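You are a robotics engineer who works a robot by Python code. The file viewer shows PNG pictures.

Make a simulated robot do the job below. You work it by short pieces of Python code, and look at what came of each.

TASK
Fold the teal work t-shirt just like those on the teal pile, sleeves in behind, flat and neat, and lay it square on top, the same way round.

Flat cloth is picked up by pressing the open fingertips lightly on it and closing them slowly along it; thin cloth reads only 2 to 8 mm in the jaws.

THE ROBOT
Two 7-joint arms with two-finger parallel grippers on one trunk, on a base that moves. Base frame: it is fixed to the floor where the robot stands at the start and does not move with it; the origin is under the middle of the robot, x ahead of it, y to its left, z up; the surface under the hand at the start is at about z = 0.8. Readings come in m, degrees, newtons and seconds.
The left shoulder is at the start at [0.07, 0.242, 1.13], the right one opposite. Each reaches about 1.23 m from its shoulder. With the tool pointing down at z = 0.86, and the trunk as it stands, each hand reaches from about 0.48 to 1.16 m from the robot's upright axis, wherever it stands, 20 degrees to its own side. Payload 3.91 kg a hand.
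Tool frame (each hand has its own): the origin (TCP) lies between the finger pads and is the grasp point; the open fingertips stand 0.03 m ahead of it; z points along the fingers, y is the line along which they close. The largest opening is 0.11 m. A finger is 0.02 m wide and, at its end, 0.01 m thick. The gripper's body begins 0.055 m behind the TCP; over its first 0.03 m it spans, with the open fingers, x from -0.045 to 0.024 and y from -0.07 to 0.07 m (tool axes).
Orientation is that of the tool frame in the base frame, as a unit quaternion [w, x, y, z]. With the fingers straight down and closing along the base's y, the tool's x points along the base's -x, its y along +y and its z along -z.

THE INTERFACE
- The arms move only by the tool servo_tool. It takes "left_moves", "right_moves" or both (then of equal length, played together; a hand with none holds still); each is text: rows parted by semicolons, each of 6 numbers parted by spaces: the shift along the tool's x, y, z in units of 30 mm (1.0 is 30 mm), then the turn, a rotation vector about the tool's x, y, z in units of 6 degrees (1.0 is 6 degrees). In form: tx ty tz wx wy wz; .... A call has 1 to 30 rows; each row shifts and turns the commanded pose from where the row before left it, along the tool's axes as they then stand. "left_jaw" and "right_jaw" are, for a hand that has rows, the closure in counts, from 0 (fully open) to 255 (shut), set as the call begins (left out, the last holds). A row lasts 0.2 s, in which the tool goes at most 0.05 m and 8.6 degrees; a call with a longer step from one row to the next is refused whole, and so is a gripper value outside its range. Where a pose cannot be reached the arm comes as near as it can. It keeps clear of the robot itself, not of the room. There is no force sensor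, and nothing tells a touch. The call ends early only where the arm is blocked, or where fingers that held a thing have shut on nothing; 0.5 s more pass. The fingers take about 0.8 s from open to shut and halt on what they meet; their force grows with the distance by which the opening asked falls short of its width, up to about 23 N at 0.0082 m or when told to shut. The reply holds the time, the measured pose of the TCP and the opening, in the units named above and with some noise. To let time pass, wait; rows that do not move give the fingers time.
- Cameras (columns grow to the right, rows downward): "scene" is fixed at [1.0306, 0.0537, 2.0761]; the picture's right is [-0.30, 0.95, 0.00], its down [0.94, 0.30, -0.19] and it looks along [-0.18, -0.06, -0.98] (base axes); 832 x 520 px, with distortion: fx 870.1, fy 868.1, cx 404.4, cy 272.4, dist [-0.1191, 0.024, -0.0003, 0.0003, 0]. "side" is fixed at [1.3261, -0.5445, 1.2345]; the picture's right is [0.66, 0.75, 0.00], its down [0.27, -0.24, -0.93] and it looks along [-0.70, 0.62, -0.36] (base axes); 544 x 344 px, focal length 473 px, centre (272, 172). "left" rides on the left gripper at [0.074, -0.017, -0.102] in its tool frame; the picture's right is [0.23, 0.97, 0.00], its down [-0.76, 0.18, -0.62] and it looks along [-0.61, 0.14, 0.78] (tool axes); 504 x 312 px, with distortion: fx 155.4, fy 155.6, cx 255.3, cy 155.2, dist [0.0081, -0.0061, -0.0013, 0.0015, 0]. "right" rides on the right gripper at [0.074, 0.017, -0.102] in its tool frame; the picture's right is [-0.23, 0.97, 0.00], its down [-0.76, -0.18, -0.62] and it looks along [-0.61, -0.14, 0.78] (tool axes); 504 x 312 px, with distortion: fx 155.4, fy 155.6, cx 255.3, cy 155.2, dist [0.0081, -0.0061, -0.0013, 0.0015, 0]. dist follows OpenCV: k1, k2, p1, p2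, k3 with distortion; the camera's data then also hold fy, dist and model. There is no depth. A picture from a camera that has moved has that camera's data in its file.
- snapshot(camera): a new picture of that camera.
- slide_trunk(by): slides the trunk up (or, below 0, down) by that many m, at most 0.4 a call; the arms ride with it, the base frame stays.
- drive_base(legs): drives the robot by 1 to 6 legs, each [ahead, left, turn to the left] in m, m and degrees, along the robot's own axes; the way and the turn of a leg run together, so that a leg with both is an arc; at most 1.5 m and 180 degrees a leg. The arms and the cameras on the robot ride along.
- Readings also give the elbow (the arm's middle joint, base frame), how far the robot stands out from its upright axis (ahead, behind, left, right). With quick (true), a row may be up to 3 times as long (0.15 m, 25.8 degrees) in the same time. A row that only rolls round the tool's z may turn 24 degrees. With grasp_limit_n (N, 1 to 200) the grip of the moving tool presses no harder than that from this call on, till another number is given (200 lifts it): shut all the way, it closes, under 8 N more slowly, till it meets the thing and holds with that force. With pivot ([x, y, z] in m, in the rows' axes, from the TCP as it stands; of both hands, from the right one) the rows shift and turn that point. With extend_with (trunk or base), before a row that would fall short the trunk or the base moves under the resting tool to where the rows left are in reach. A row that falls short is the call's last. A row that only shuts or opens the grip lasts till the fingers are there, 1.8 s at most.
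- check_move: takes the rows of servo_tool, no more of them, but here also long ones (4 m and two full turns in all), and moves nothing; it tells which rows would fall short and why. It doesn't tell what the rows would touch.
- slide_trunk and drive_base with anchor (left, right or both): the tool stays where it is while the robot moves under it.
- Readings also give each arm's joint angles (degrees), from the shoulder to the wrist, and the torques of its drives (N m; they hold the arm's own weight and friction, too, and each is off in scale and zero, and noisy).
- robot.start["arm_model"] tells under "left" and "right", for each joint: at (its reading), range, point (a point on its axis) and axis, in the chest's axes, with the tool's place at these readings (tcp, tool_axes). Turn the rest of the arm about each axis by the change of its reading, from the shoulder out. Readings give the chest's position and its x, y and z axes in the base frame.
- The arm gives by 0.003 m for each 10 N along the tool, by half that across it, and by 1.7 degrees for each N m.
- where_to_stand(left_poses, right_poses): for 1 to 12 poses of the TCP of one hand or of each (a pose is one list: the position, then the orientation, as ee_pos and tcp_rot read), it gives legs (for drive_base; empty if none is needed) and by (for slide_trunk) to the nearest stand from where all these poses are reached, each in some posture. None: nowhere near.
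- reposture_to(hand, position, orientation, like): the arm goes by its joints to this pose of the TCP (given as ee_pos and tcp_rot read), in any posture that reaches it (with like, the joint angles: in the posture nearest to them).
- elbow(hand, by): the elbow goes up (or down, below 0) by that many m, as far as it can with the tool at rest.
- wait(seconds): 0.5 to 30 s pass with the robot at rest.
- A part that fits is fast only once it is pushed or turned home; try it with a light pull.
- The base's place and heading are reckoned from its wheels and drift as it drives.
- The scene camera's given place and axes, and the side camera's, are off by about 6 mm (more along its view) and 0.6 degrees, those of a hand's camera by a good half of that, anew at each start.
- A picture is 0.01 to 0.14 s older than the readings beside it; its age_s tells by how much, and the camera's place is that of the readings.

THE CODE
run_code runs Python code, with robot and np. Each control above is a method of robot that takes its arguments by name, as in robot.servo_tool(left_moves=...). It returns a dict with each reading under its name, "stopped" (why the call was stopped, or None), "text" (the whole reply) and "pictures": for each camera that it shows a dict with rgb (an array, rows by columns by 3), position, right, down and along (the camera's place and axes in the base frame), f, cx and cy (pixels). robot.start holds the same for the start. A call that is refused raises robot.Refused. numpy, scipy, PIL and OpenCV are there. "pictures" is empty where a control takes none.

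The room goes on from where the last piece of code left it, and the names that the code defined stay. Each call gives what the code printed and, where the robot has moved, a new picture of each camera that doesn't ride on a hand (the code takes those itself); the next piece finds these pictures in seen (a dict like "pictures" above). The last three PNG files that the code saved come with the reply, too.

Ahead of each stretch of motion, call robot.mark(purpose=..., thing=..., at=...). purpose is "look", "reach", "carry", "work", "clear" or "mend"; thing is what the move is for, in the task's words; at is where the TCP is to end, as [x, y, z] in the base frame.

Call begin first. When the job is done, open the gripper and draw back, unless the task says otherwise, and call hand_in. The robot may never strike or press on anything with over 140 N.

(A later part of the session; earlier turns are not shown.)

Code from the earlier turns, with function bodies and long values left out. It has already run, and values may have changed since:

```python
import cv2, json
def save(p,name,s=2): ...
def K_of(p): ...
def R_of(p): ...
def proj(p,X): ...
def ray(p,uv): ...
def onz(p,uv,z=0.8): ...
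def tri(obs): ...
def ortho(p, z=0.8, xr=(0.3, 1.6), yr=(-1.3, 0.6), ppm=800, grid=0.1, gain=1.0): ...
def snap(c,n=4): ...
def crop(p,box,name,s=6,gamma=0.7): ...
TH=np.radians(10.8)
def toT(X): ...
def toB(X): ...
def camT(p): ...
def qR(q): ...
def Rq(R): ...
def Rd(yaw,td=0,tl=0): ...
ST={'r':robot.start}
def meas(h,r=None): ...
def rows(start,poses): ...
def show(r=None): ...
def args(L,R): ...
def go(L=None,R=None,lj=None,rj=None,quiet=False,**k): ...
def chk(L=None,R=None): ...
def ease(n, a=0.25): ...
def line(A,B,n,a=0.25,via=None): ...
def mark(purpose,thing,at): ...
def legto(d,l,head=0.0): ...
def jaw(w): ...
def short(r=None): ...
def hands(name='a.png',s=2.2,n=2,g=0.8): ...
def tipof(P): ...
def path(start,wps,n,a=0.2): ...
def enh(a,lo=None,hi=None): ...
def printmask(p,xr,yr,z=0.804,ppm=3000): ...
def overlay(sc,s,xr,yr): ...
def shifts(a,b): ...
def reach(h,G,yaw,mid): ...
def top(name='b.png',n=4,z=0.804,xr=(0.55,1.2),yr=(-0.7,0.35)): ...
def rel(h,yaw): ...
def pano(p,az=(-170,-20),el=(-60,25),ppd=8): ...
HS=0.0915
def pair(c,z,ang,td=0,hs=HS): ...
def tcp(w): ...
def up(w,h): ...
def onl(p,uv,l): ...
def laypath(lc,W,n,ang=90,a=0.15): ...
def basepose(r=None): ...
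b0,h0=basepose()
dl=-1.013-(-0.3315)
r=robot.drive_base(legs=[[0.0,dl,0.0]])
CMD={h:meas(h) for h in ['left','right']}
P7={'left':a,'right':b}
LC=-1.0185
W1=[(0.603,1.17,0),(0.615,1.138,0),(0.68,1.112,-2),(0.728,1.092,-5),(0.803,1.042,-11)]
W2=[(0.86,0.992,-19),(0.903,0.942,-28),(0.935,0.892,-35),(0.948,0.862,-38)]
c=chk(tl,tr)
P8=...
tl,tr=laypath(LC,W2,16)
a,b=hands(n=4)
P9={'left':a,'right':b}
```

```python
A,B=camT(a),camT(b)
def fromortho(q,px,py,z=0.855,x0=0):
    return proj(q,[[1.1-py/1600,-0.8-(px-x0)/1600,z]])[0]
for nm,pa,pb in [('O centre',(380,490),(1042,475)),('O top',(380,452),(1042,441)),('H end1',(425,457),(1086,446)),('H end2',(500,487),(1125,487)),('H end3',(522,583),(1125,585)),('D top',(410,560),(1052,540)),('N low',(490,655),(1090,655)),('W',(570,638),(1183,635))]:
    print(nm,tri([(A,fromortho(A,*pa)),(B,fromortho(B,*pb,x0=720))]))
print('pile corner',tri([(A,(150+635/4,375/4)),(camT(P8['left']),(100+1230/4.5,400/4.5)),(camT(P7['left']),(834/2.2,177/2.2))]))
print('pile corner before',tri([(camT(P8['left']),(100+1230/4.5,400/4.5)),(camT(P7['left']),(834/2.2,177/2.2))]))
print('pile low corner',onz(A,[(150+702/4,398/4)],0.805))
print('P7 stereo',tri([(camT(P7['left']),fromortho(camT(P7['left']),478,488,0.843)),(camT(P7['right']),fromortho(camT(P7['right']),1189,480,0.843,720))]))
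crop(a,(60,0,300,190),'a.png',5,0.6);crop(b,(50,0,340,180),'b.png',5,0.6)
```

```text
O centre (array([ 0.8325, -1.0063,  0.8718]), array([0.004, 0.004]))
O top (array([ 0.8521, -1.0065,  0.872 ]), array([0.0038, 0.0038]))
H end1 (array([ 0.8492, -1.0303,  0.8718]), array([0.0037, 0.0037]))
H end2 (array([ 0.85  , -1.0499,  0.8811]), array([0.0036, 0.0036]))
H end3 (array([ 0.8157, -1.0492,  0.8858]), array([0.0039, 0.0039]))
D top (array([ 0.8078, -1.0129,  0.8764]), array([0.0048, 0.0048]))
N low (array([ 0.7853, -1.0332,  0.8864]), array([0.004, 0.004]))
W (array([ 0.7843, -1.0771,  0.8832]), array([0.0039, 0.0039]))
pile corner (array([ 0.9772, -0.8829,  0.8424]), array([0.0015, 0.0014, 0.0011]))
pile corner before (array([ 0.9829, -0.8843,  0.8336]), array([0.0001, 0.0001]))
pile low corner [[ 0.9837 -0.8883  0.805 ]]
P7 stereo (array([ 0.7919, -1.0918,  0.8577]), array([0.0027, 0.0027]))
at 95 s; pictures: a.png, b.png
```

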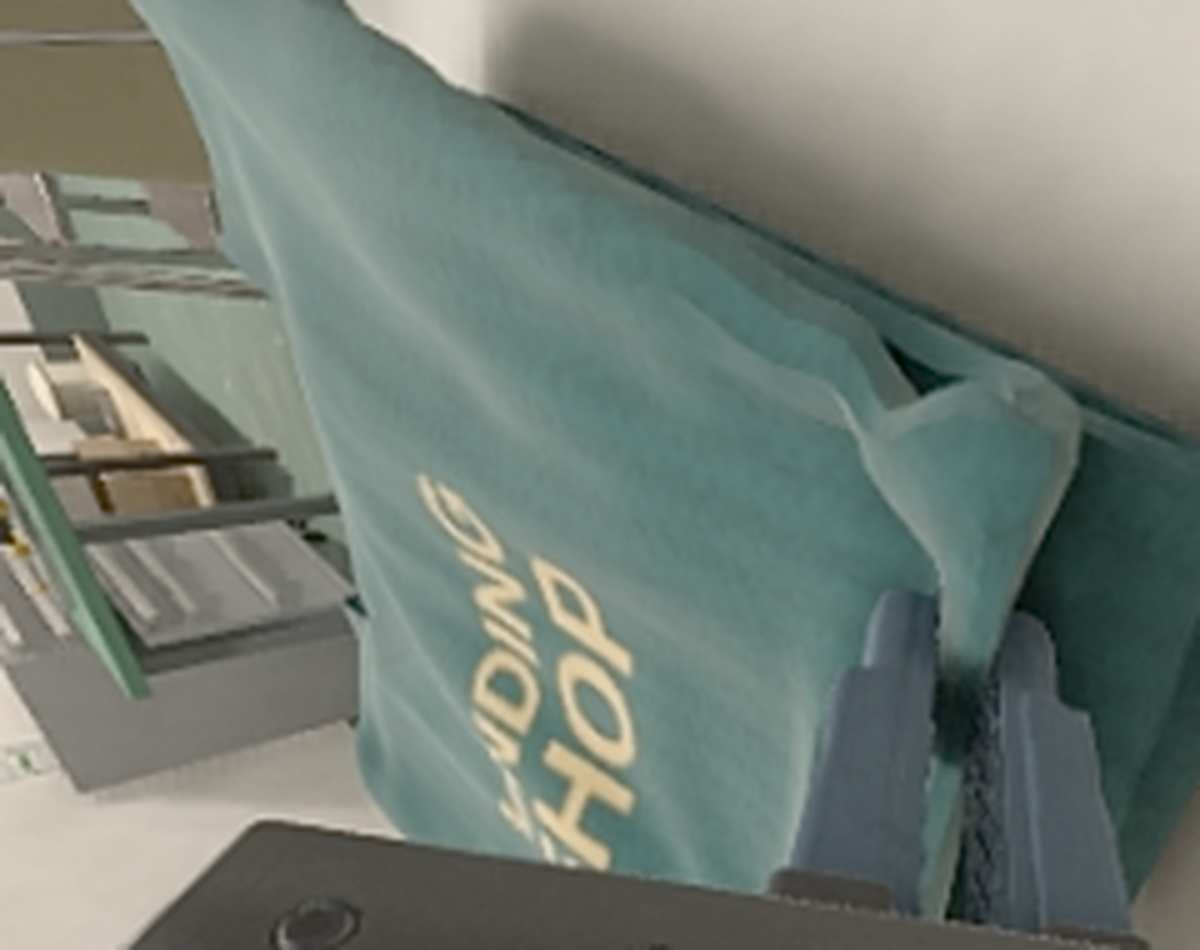

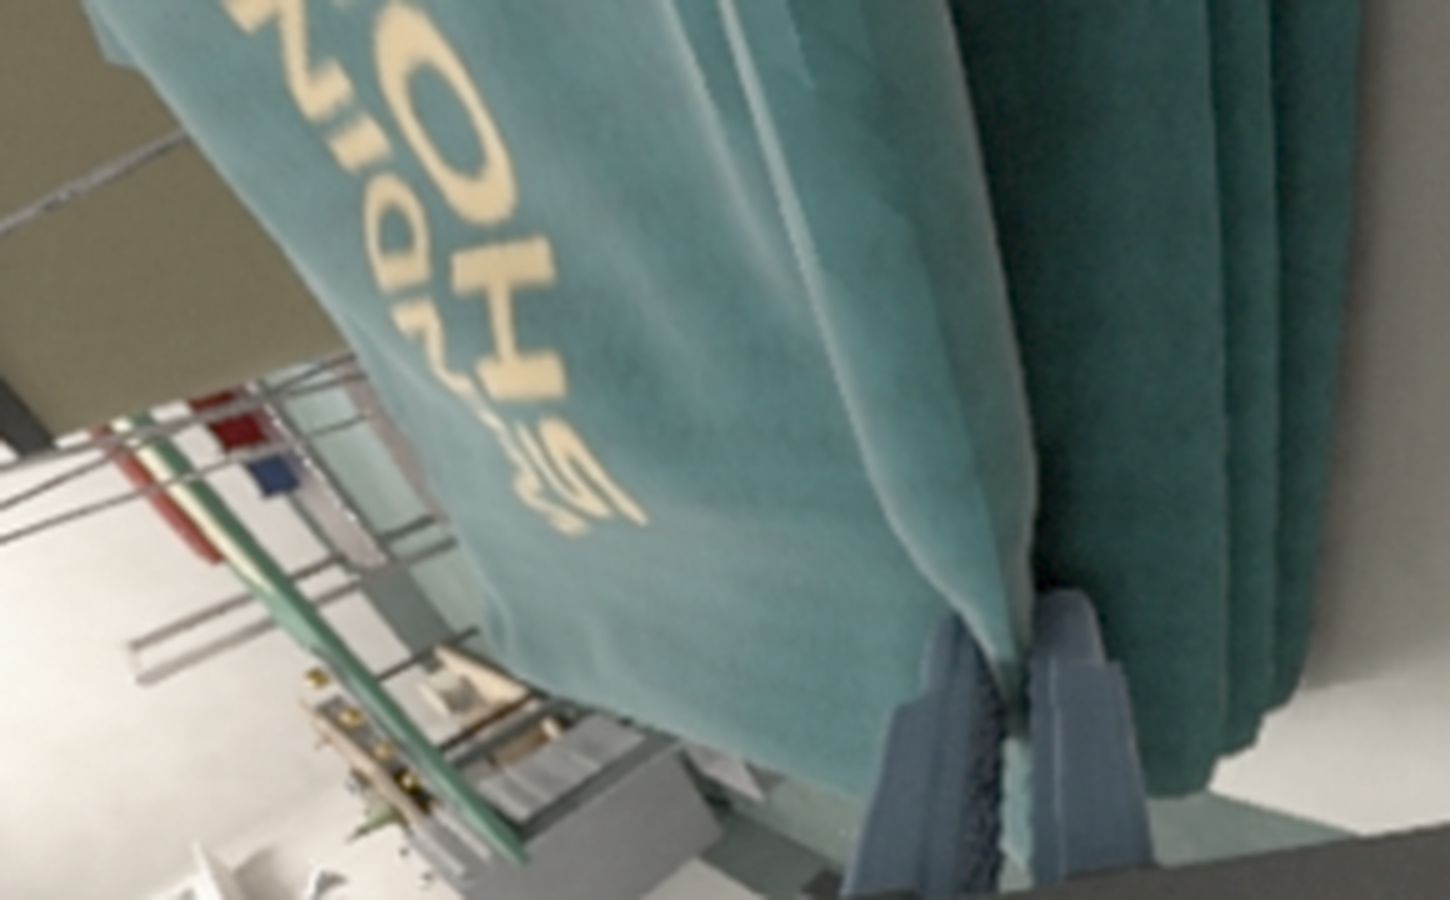

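```python
tl,tr=laypath(LC,[(0.952,0.870,-38),(0.960,0.872,-38)],4,a=0.3)
go(tl,tr,quiet=True);short()
mark('clear','teal work t-shirt',[1.0,LC-HS,0.96])
tl,tr=laypath(LC,[(0.978,0.880,-38),(0.998,0.897,-35),(1.003,0.935,-25)],7,a=0.3)
tl=[CMD['left']]*2+tl;tr=[CMD['right']]*2+tr
c=chk(tl,tr)
if 'every row' in c['text']:
    go(tl,tr,jaw(0.026),jaw(0.026))
    a,b=hands(n=4);P10={'left':a,'right':b}
    save(np.hstack([ortho(camT(q),0.872,(0.5,1.1),(-1.25,-0.8),1600,0.05,1.3) for q in (a,b)]),'b.png',1)
```

```text
l tip [ 0.9608 -0.9263  0.8719] err [ 0.9 -0.4 -0.1] w 0.0077 tau [56.24, 1.41, 6.8, -0.94, -0.35, -0.4, 0.04]
r tip [ 0.9612 -1.111   0.8715] err [ 1.1  0.1 -0.4] w 0.0072 tau [58.27, 2.97, 15.29, 1.63, 0.02, 0.34, -0.62]
every row is in reach
t 99.3 stopped None chest [ 0.1297 -0.8994  1.3303]
left pos [ 1.017  -0.9261  0.9611] tip [ 1.0042 -0.9262  0.934 ] err mm [ 1.3 -0.1 -1.1] rot err 0.3 w 0.0257 
   q [93.5, 5.2, -124.4, 54.7, -49.0, 83.6, 128.3] tau [56.55, 0.01, 10.23, -2.04, 0.18, -0.03, -0.05] elbow [ 0.7237 -0.6359  1.343 ]
right pos [ 1.0163 -1.1117  0.9621] tip [ 1.0037 -1.1117  0.9349] err mm [ 0.6 -0.7 -0.1] rot err 0.2 w 0.0262 
   q [82.6, 29.0, -97.9, 64.9, -76.9, 96.4, -54.4] tau [58.71, 1.98, 16.88, 1.81, 0.3, 0.54, -0.59] elbow [ 0.6692 -1.3697  1.263 ]
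at 99 s; pictures: scene, side, a.png, b.png
```

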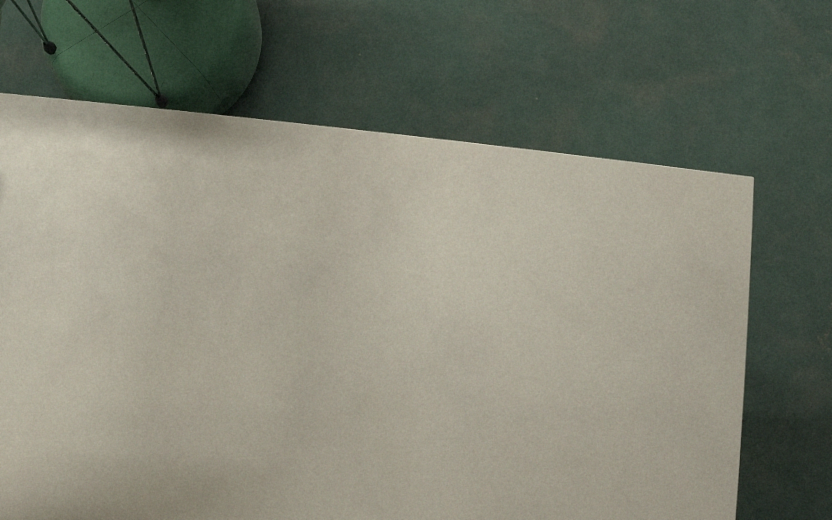

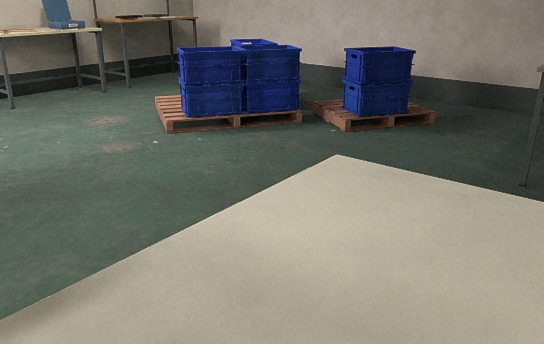

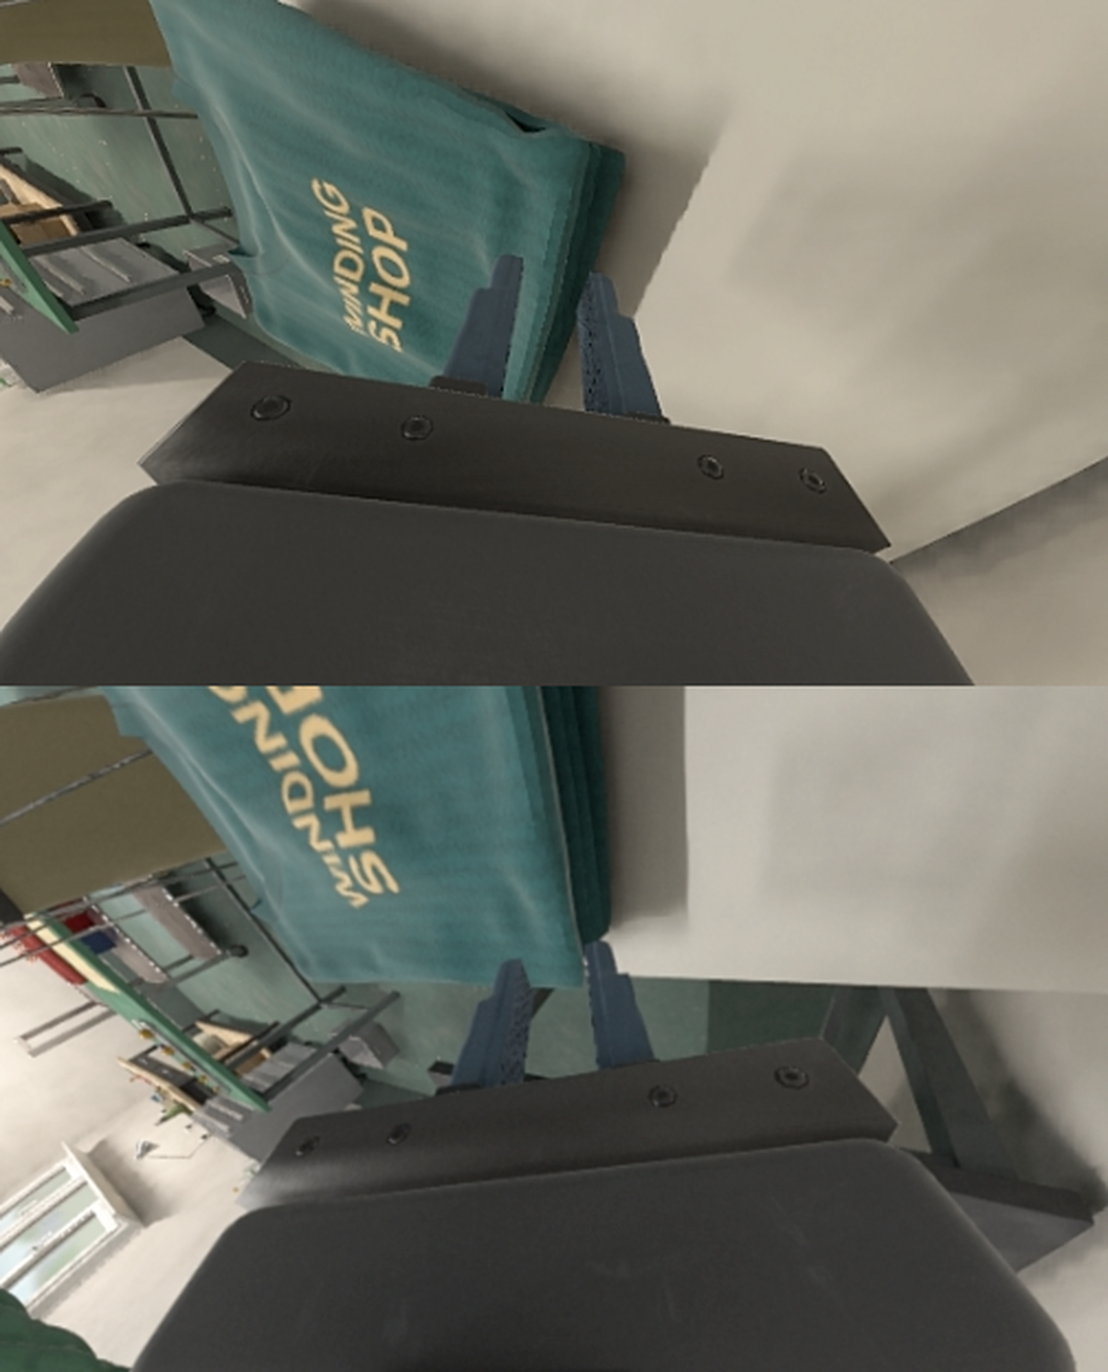

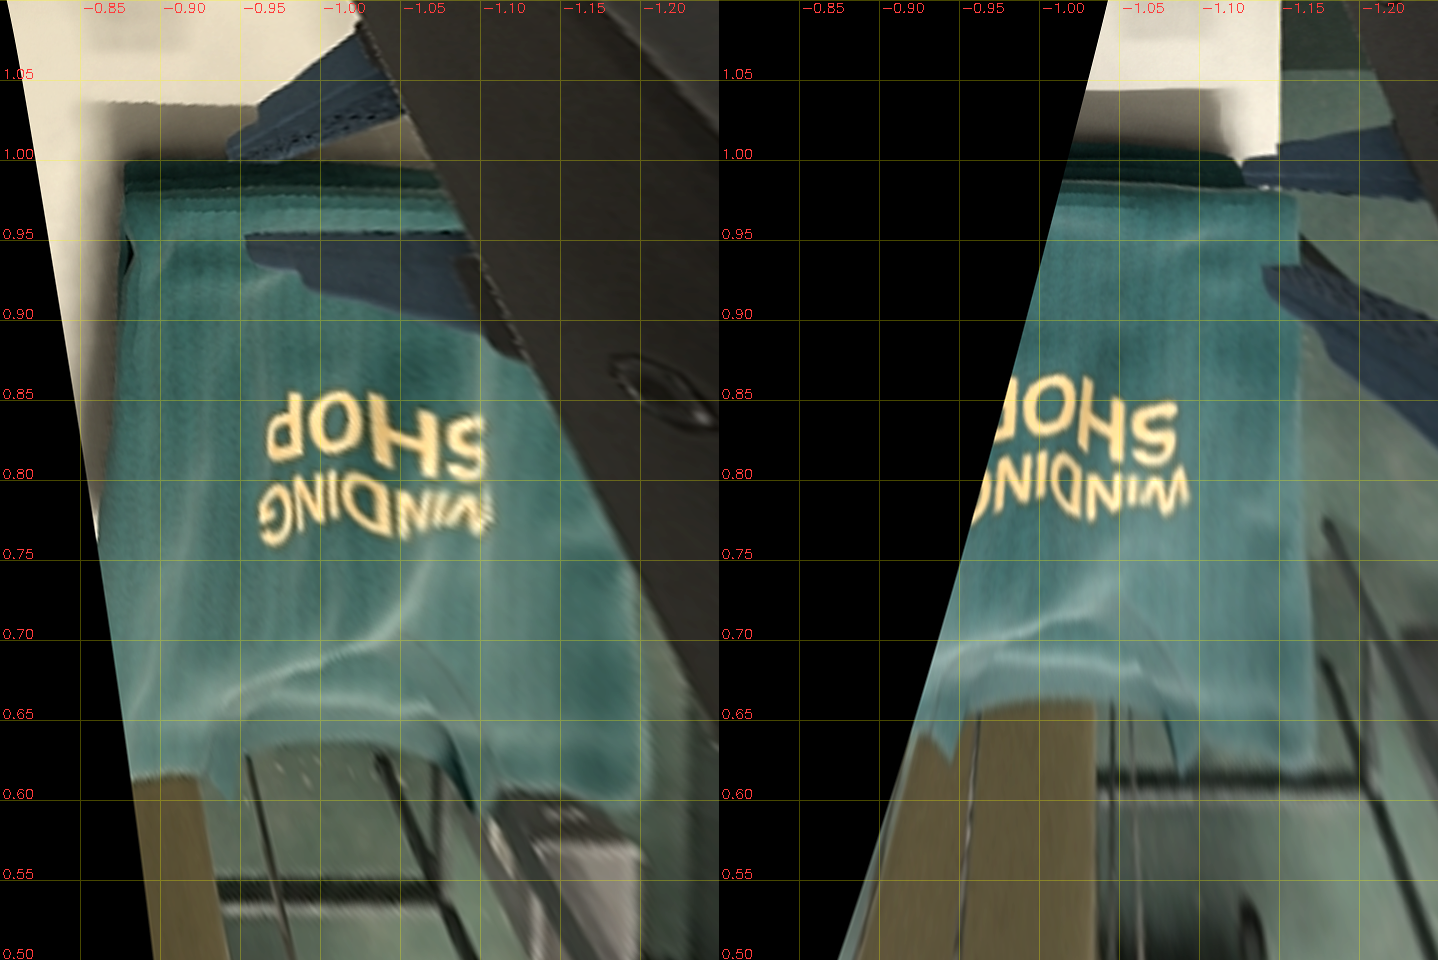

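```python
tl=path(CMD['left'],[([0.95,-0.92,1.05],Rd(270,td=-12)),([0.78,-0.90,1.15],Rd(268,td=0))],12)
tr=path(CMD['right'],[([0.95,-1.112,1.05],Rd(-90,td=-12)),([0.78,-1.112,1.15],Rd(-90,td=0))],12)
c=chk(tl,tr)
if 'every row' in c['text']:
    mark('clear','teal work t-shirt',tr[-1][0])
    go(tl,tr,0,0)
    a,b=hands(n=8);P11={'left':a,'right':b}
    save(np.hstack([ortho(camT(q),0.868,(0.5,1.1),(-1.25,-0.8),1600,0.05,1.3) for q in (a,b)]),'b.png',1)
    crop(a,(140,10,380,190),'c.png',5.5,0.6)
```

```text
every row is in reach
t 102.9 stopped None chest [ 0.1253 -0.8995  1.3305]
left pos [ 0.7797 -0.9     1.1802] tip [ 0.7796 -0.9     1.1502] err mm [-0.3 -0.   0.2] rot err 0.3 w 0.1099 
   q [126.1, 21.2, -127.1, 113.3, -64.2, 59.2, 162.0] tau [43.25, -0.91, 12.01, -2.04, -0.15, -0.18, -0.11] elbow [ 0.6117 -0.4862  1.617 ]
right pos [ 0.7805 -1.1129  1.1794] tip [ 0.7805 -1.1128  1.1494] err mm [ 0.5 -0.9 -0.6] rot err 0.3 w 0.11 
   q [97.0, 53.5, -93.0, 119.7, -85.5, 90.0, -24.1] tau [39.59, -2.8, 18.43, 0.48, 0.04, 0.2, -0.67] elbow [ 0.5316 -1.5521  1.372 ]
at 103 s; pictures: scene, side, a.png, b.png, c.png
```

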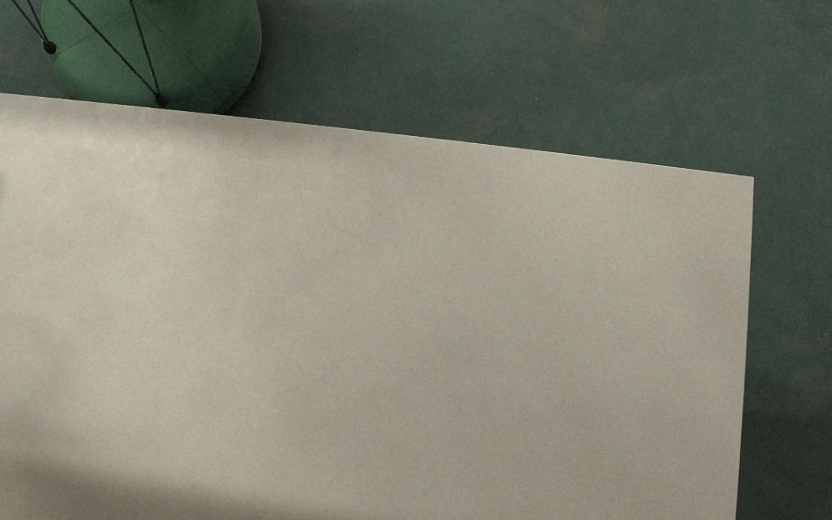

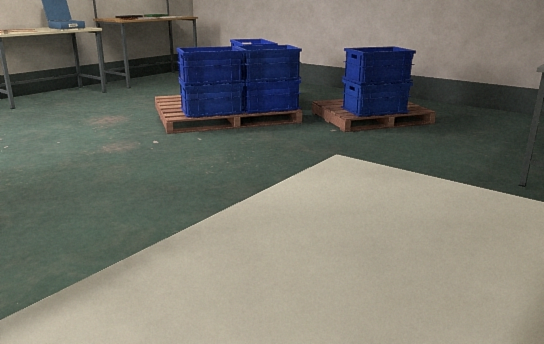

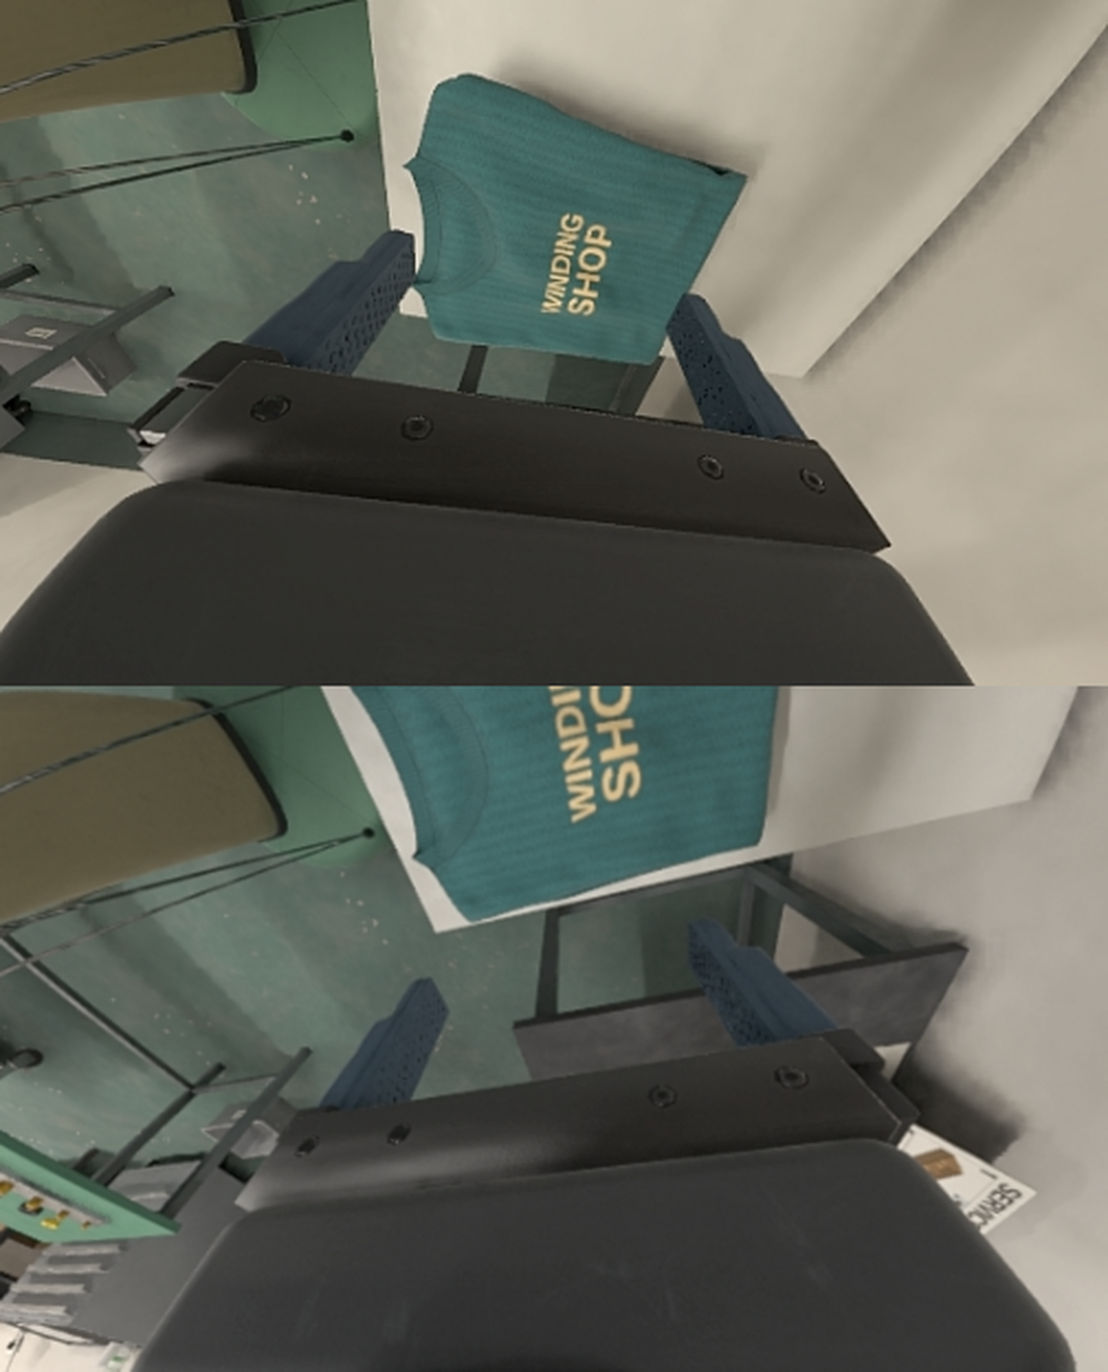

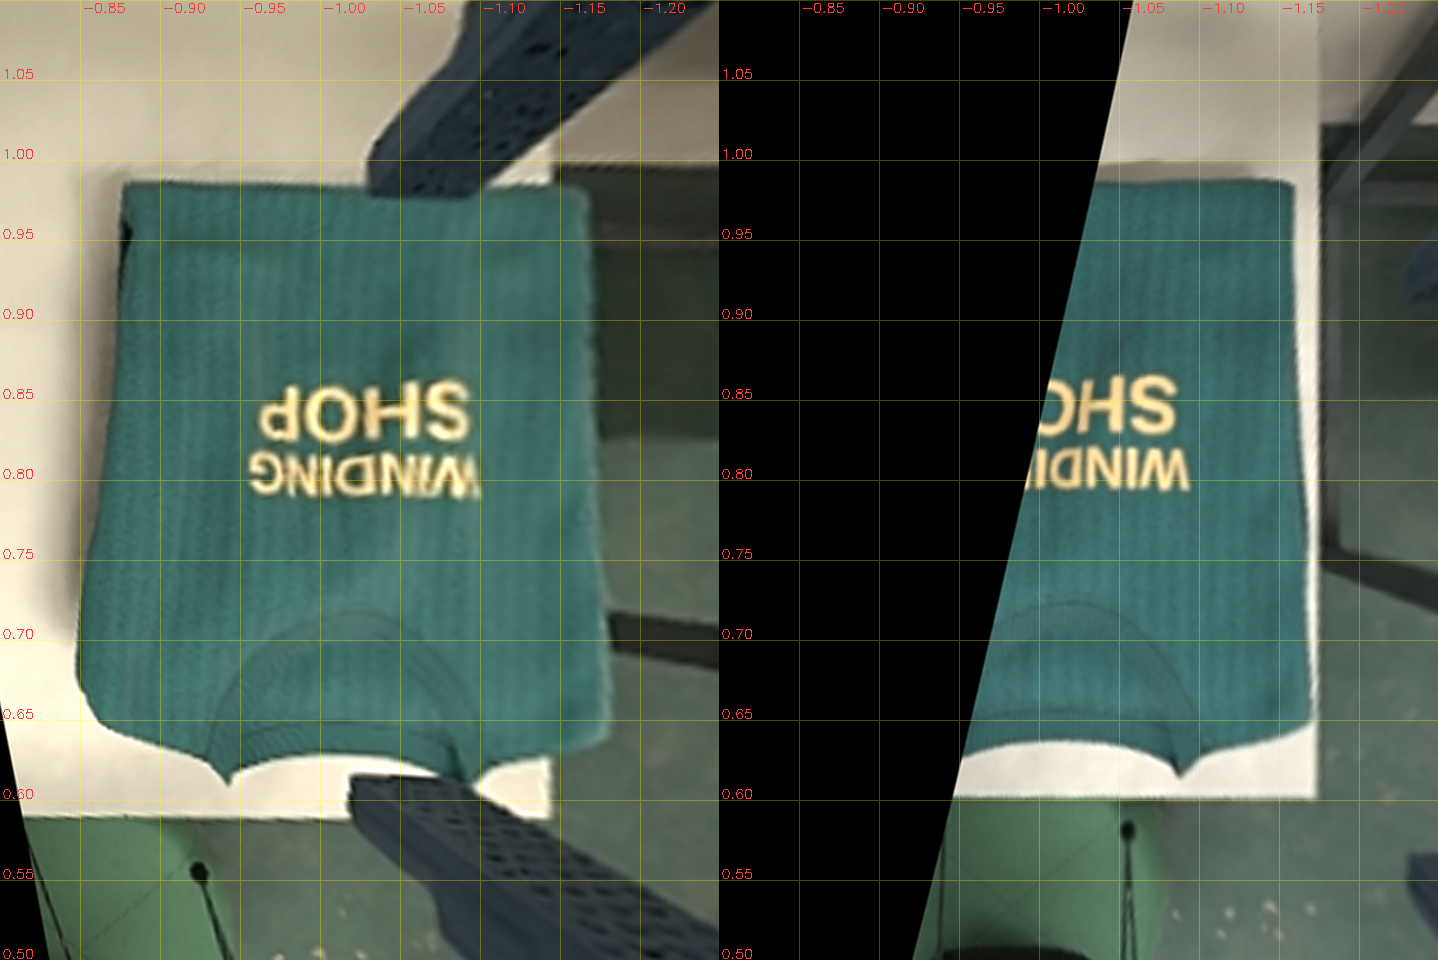

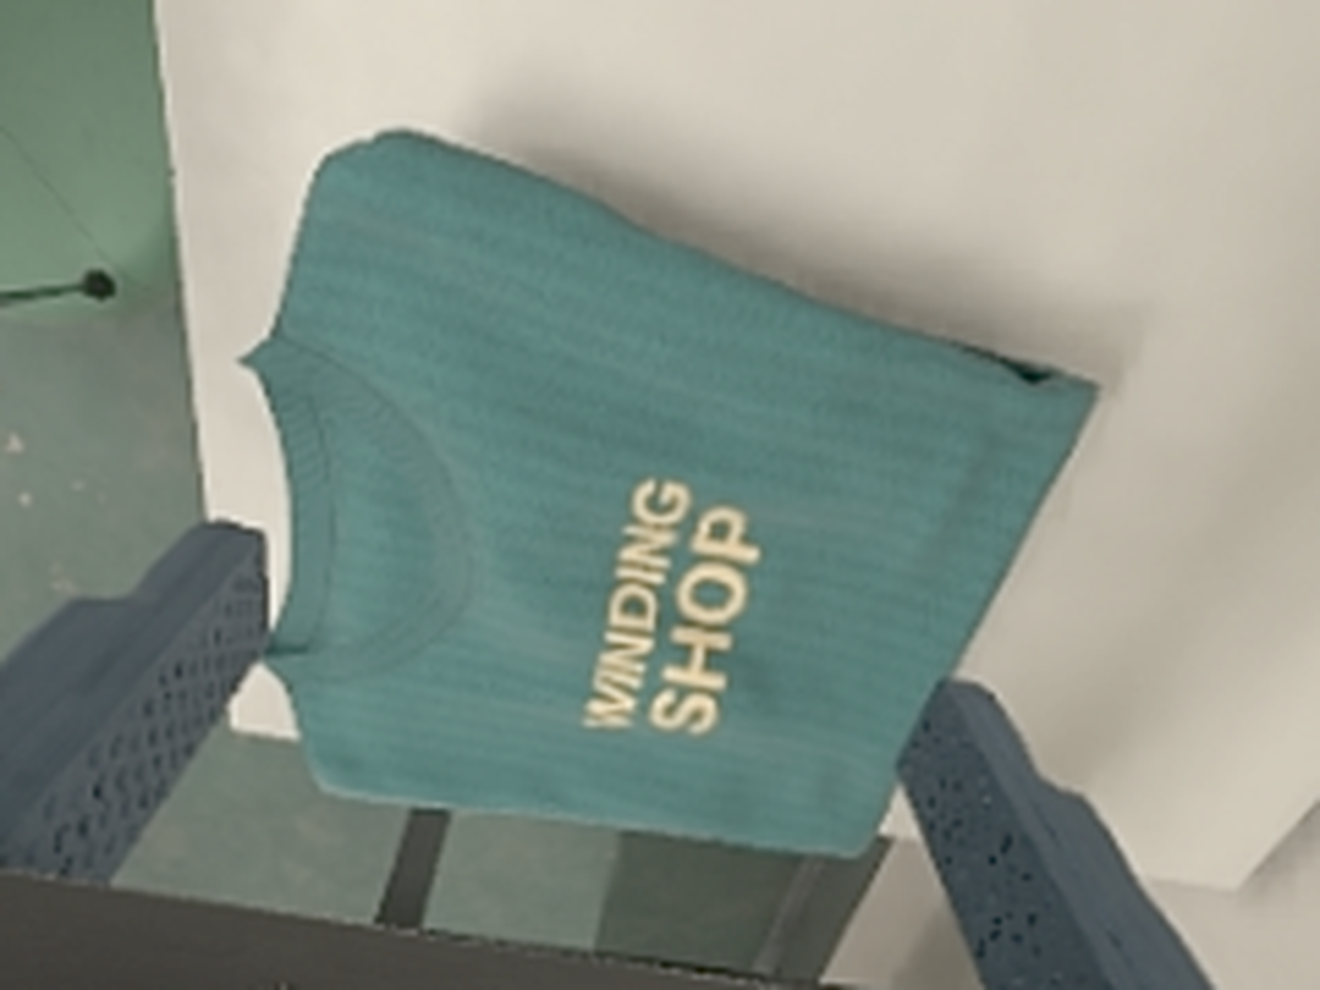

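```python
def enh2(a,lo,hi,g=1.0):
    x=a.astype(float); x=np.clip((x-lo)/(hi-lo),0,1)**g; return (255*x).astype(np.uint8)
a2=snap('left',16)
save(enh2(a2['rgb'][20:110,175:345],25,125),'a.png',8)
save(enh2(P8['left']['rgb'][0:100,155:300],35,140),'b.png',8)
save(np.vstack([enh2(P10['left']['rgb'][0:90,60:300],35,130),enh2(P9['left']['rgb'][0:110,70:310],35,130)]),'c.png',5.5)
```

```text
at 103 s; pictures: a.png, b.png, c.png
```

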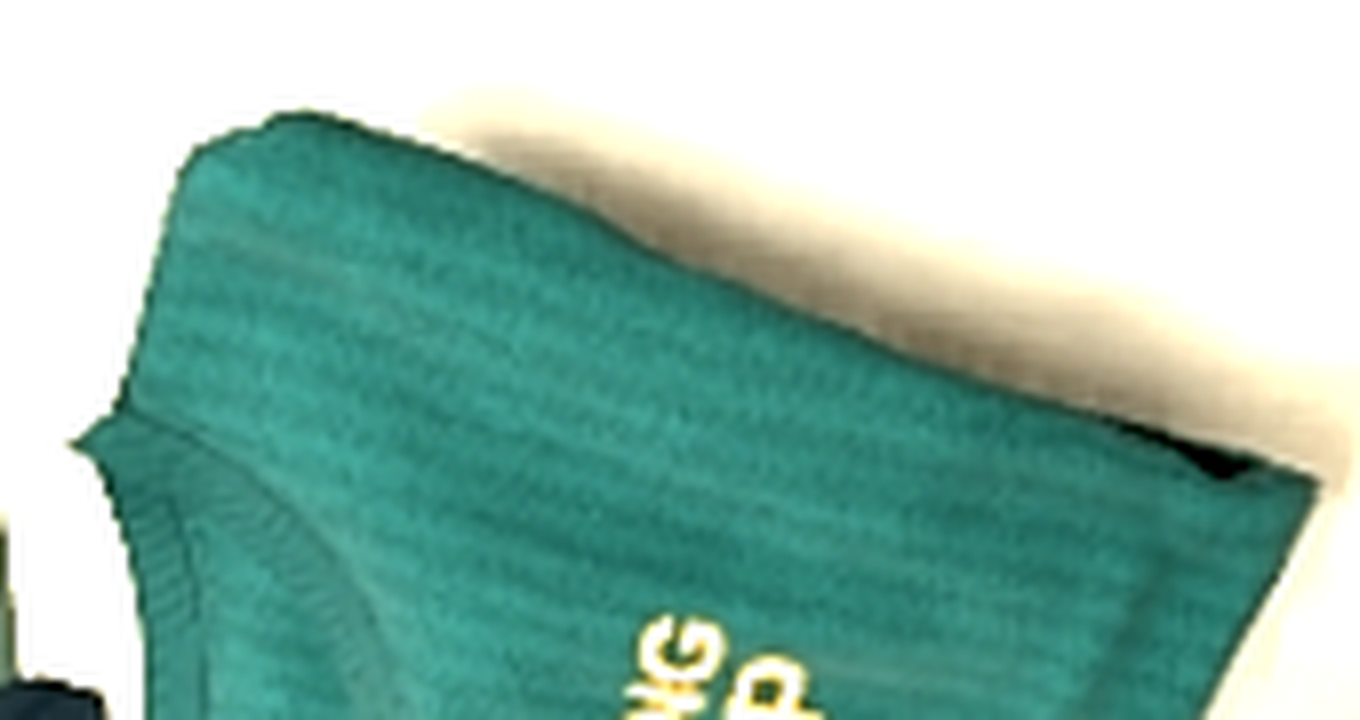

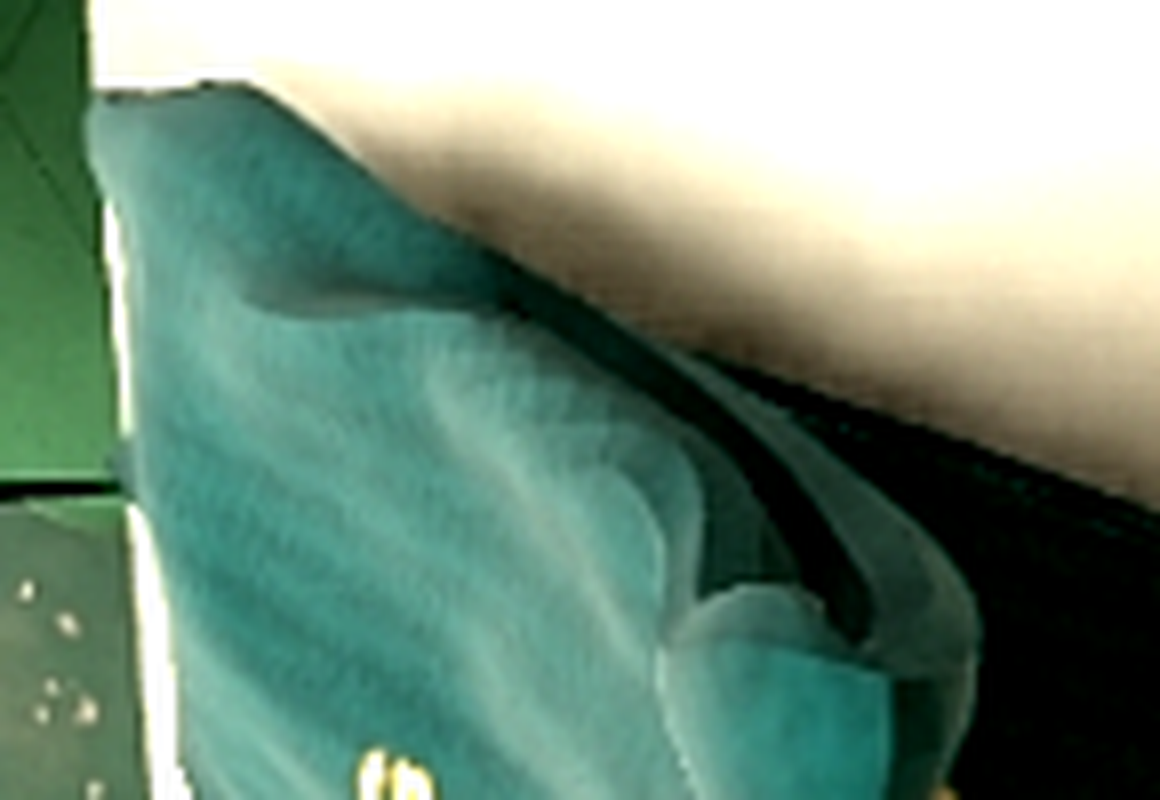

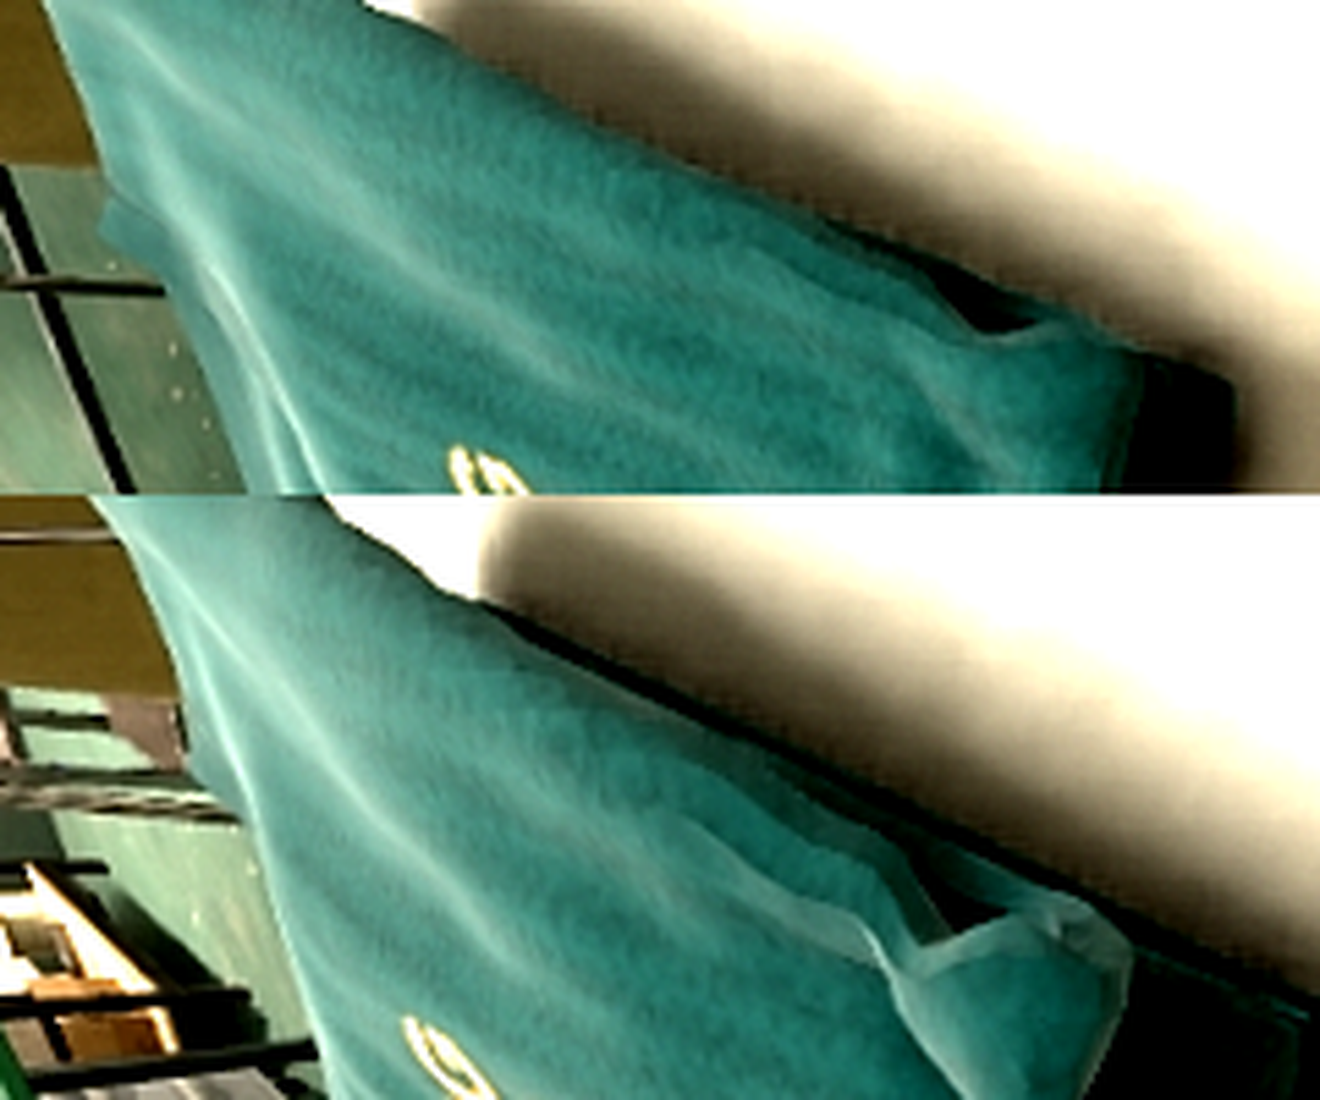

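```python
tl=path(CMD['left'],[([0.75,-0.80,1.06],Rd(266,tl=-18)),([0.73,-0.775,0.915],Rd(266,tl=-42))],12)
c=chk(L=tl)
if 'every row' in c['text']:
    mark('look','teal work t-shirt on the teal pile',tl[-1][0])
    go(L=tl)
    a=snap('left',10);P12={'left':a}
    crop(a,(60,20,480,200),'a.png',3.6,0.6)
    # side elevation on the plane l=-0.87
    def elev(p,l,dr=(0.55,1.05),zr=(0.78,0.92),ppm=3000):
        q=camT(p);D,Z=np.meshgrid(np.arange(dr[0],dr[1],1/ppm),np.arange(zr[1],zr[0],-1/ppm))
        uv=np.nan_to_num(proj(q,np.c_[D.ravel(),np.full(D.size,l),Z.ravel()]),nan=-100).astype(np.float32).reshape(*D.shape,2)
        im=cv2.remap(p['rgb'],uv[...,0],uv[...,1],cv2.INTER_CUBIC);im=(255*(im/255.)**0.55).astype(np.uint8)
        for z in np.arange(0.8,zr[1],0.02): r_=int((zr[1]-z)*ppm);cv2.line(im,(0,r_),(40,r_),(255,0,0),1);cv2.putText(im,'%.2f'%z,(42,r_+4),0,0.45,(255,0,0),1)
        for d in np.arange(0.6,dr[1],0.05): c_=int((d-dr[0])*ppm);cv2.line(im,(c_,0),(c_,20),(255,0,0),1);cv2.putText(im,'%.2f'%d,(c_+2,14),0,0.45,(255,0,0),1)
        return im
    save(elev(a,-0.875,zr=(0.78,0.95)),'b.png',1)
```

```text
every row is in reach
t 106.3 stopped None chest [ 0.1245 -0.8966  1.3302]
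left pos [ 0.7302 -0.7558  0.9369] tip [ 0.7303 -0.7758  0.9145] err mm [ 0.2 -0.9 -0.4] rot err 0.3 w 0.1099 
   q [94.0, 53.3, -125.1, 119.2, -71.6, 24.9, 129.2] tau [36.5, -0.86, 12.5, 9.34, -0.15, -0.72, -0.06] elbow [ 0.5307 -0.2387  1.334 ]
right pos [ 0.7805 -1.1113  1.1796] tip [ 0.7804 -1.1113  1.1496] err mm [ 0.5  0.7 -0.4] rot err 0.3 w 0.11 
   q [96.9, 53.6, -93.0, 119.6, -85.5, 90.0, -24.3] tau [40.44, -2.19, 17.86, 0.48, -0.08, 0.26, -0.58] elbow [ 0.5314 -1.5531  1.371 ]
at 106 s; pictures: scene, side, a.png, b.png
```

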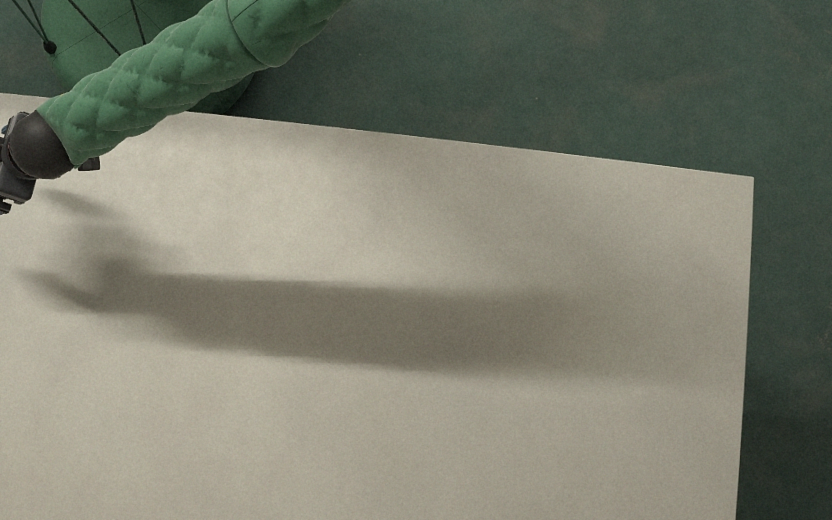

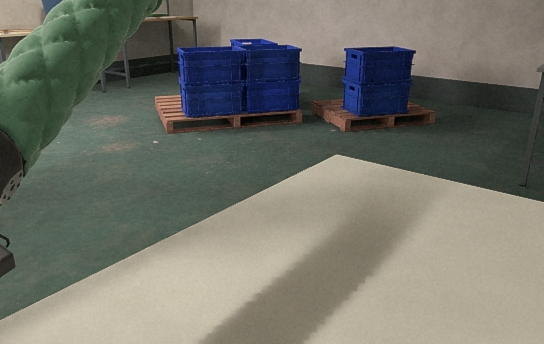

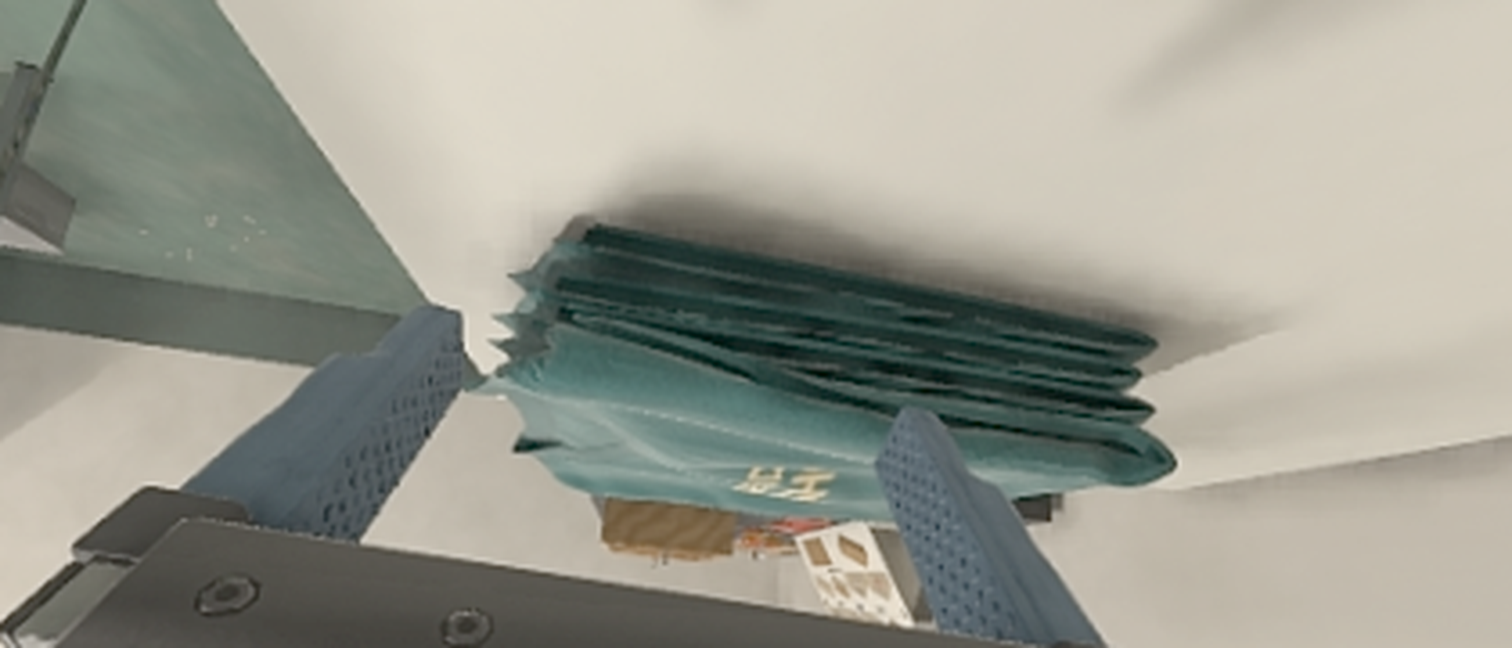

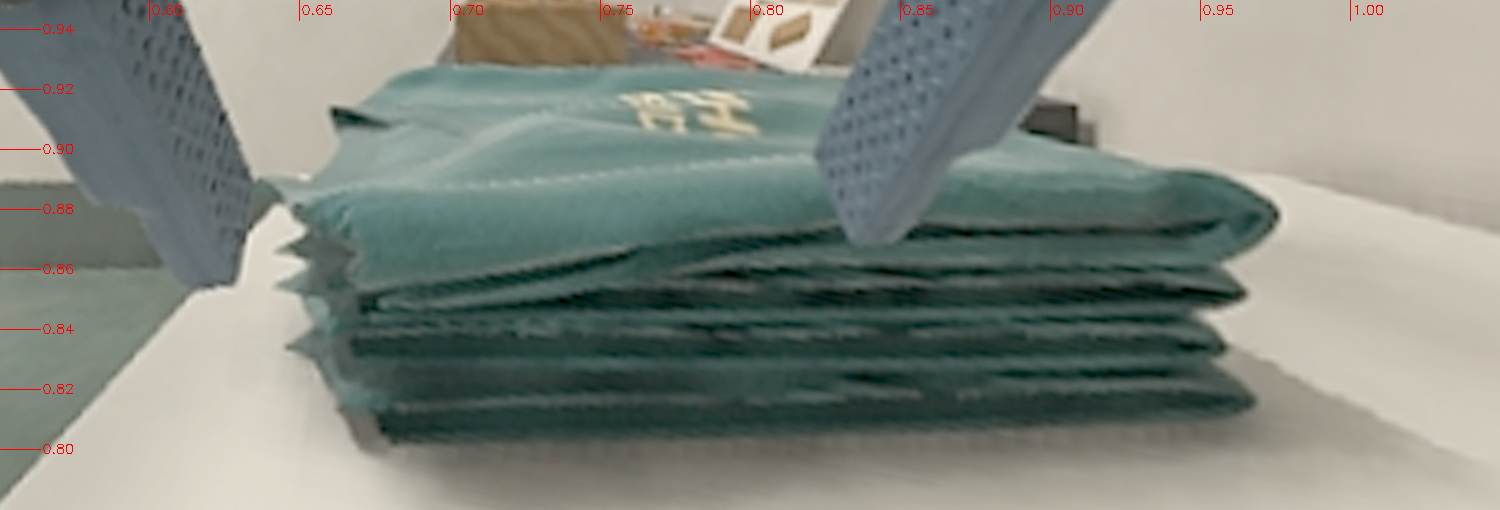

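```python
ZP=0.851
tl=path(CMD['left'],[([0.72,-0.80,0.875],Rd(266,tl=-18)),([0.715,-0.825,ZP],Rd(266))],14)
tr=path(CMD['right'],[([0.735,-1.19,0.99],Rd(-90)),([0.715,-1.197,0.90],Rd(-90)),([0.715,-1.193,ZP],Rd(-90))],14)
c=chk(tl,tr)
if 'every row' in c['text']:
    mark('mend','teal work t-shirt, square its edges',tl[-1][0])
    go(tl,tr,jaw(0.058),jaw(0.058))
    a,b=hands(n=4,g=0.65);P13={'left':a,'right':b}
    save(np.hstack([ortho(camT(q),0.868,(0.55,1.0),(-1.25,-0.8),1600,0.05,1.3) for q in (a,b)]),'b.png',1)
```

```text
every row is in reach
t 110.1 stopped None chest [ 0.1246 -0.8992  1.3311]
left pos [ 0.7155 -0.8254  0.8806] tip [ 0.7155 -0.8253  0.8506] err mm [ 0.5 -0.4 -0.4] rot err 0.1 w 0.0576 
   q [87.4, 34.2, -117.7, 117.1, -106.8, 65.4, 173.2] tau [41.2, 0.34, 13.15, 10.16, -0.14, -0.37, -0.02] elbow [ 0.6468 -0.3769  1.294 ]
right pos [ 0.7168 -1.1934  0.8802] tip [ 0.7168 -1.1934  0.8502] err mm [ 1.8 -0.4 -0.8] rot err 0.3 w 0.0577 
   q [77.9, 60.7, -106.6, 120.0, -110.2, 69.7, -26.3] tau [33.69, 5.57, 15.98, 6.01, 0.04, 0.24, -0.65] elbow [ 0.4698 -1.5932  1.259 ]
at 110 s; pictures: scene, side, a.png, b.png
```

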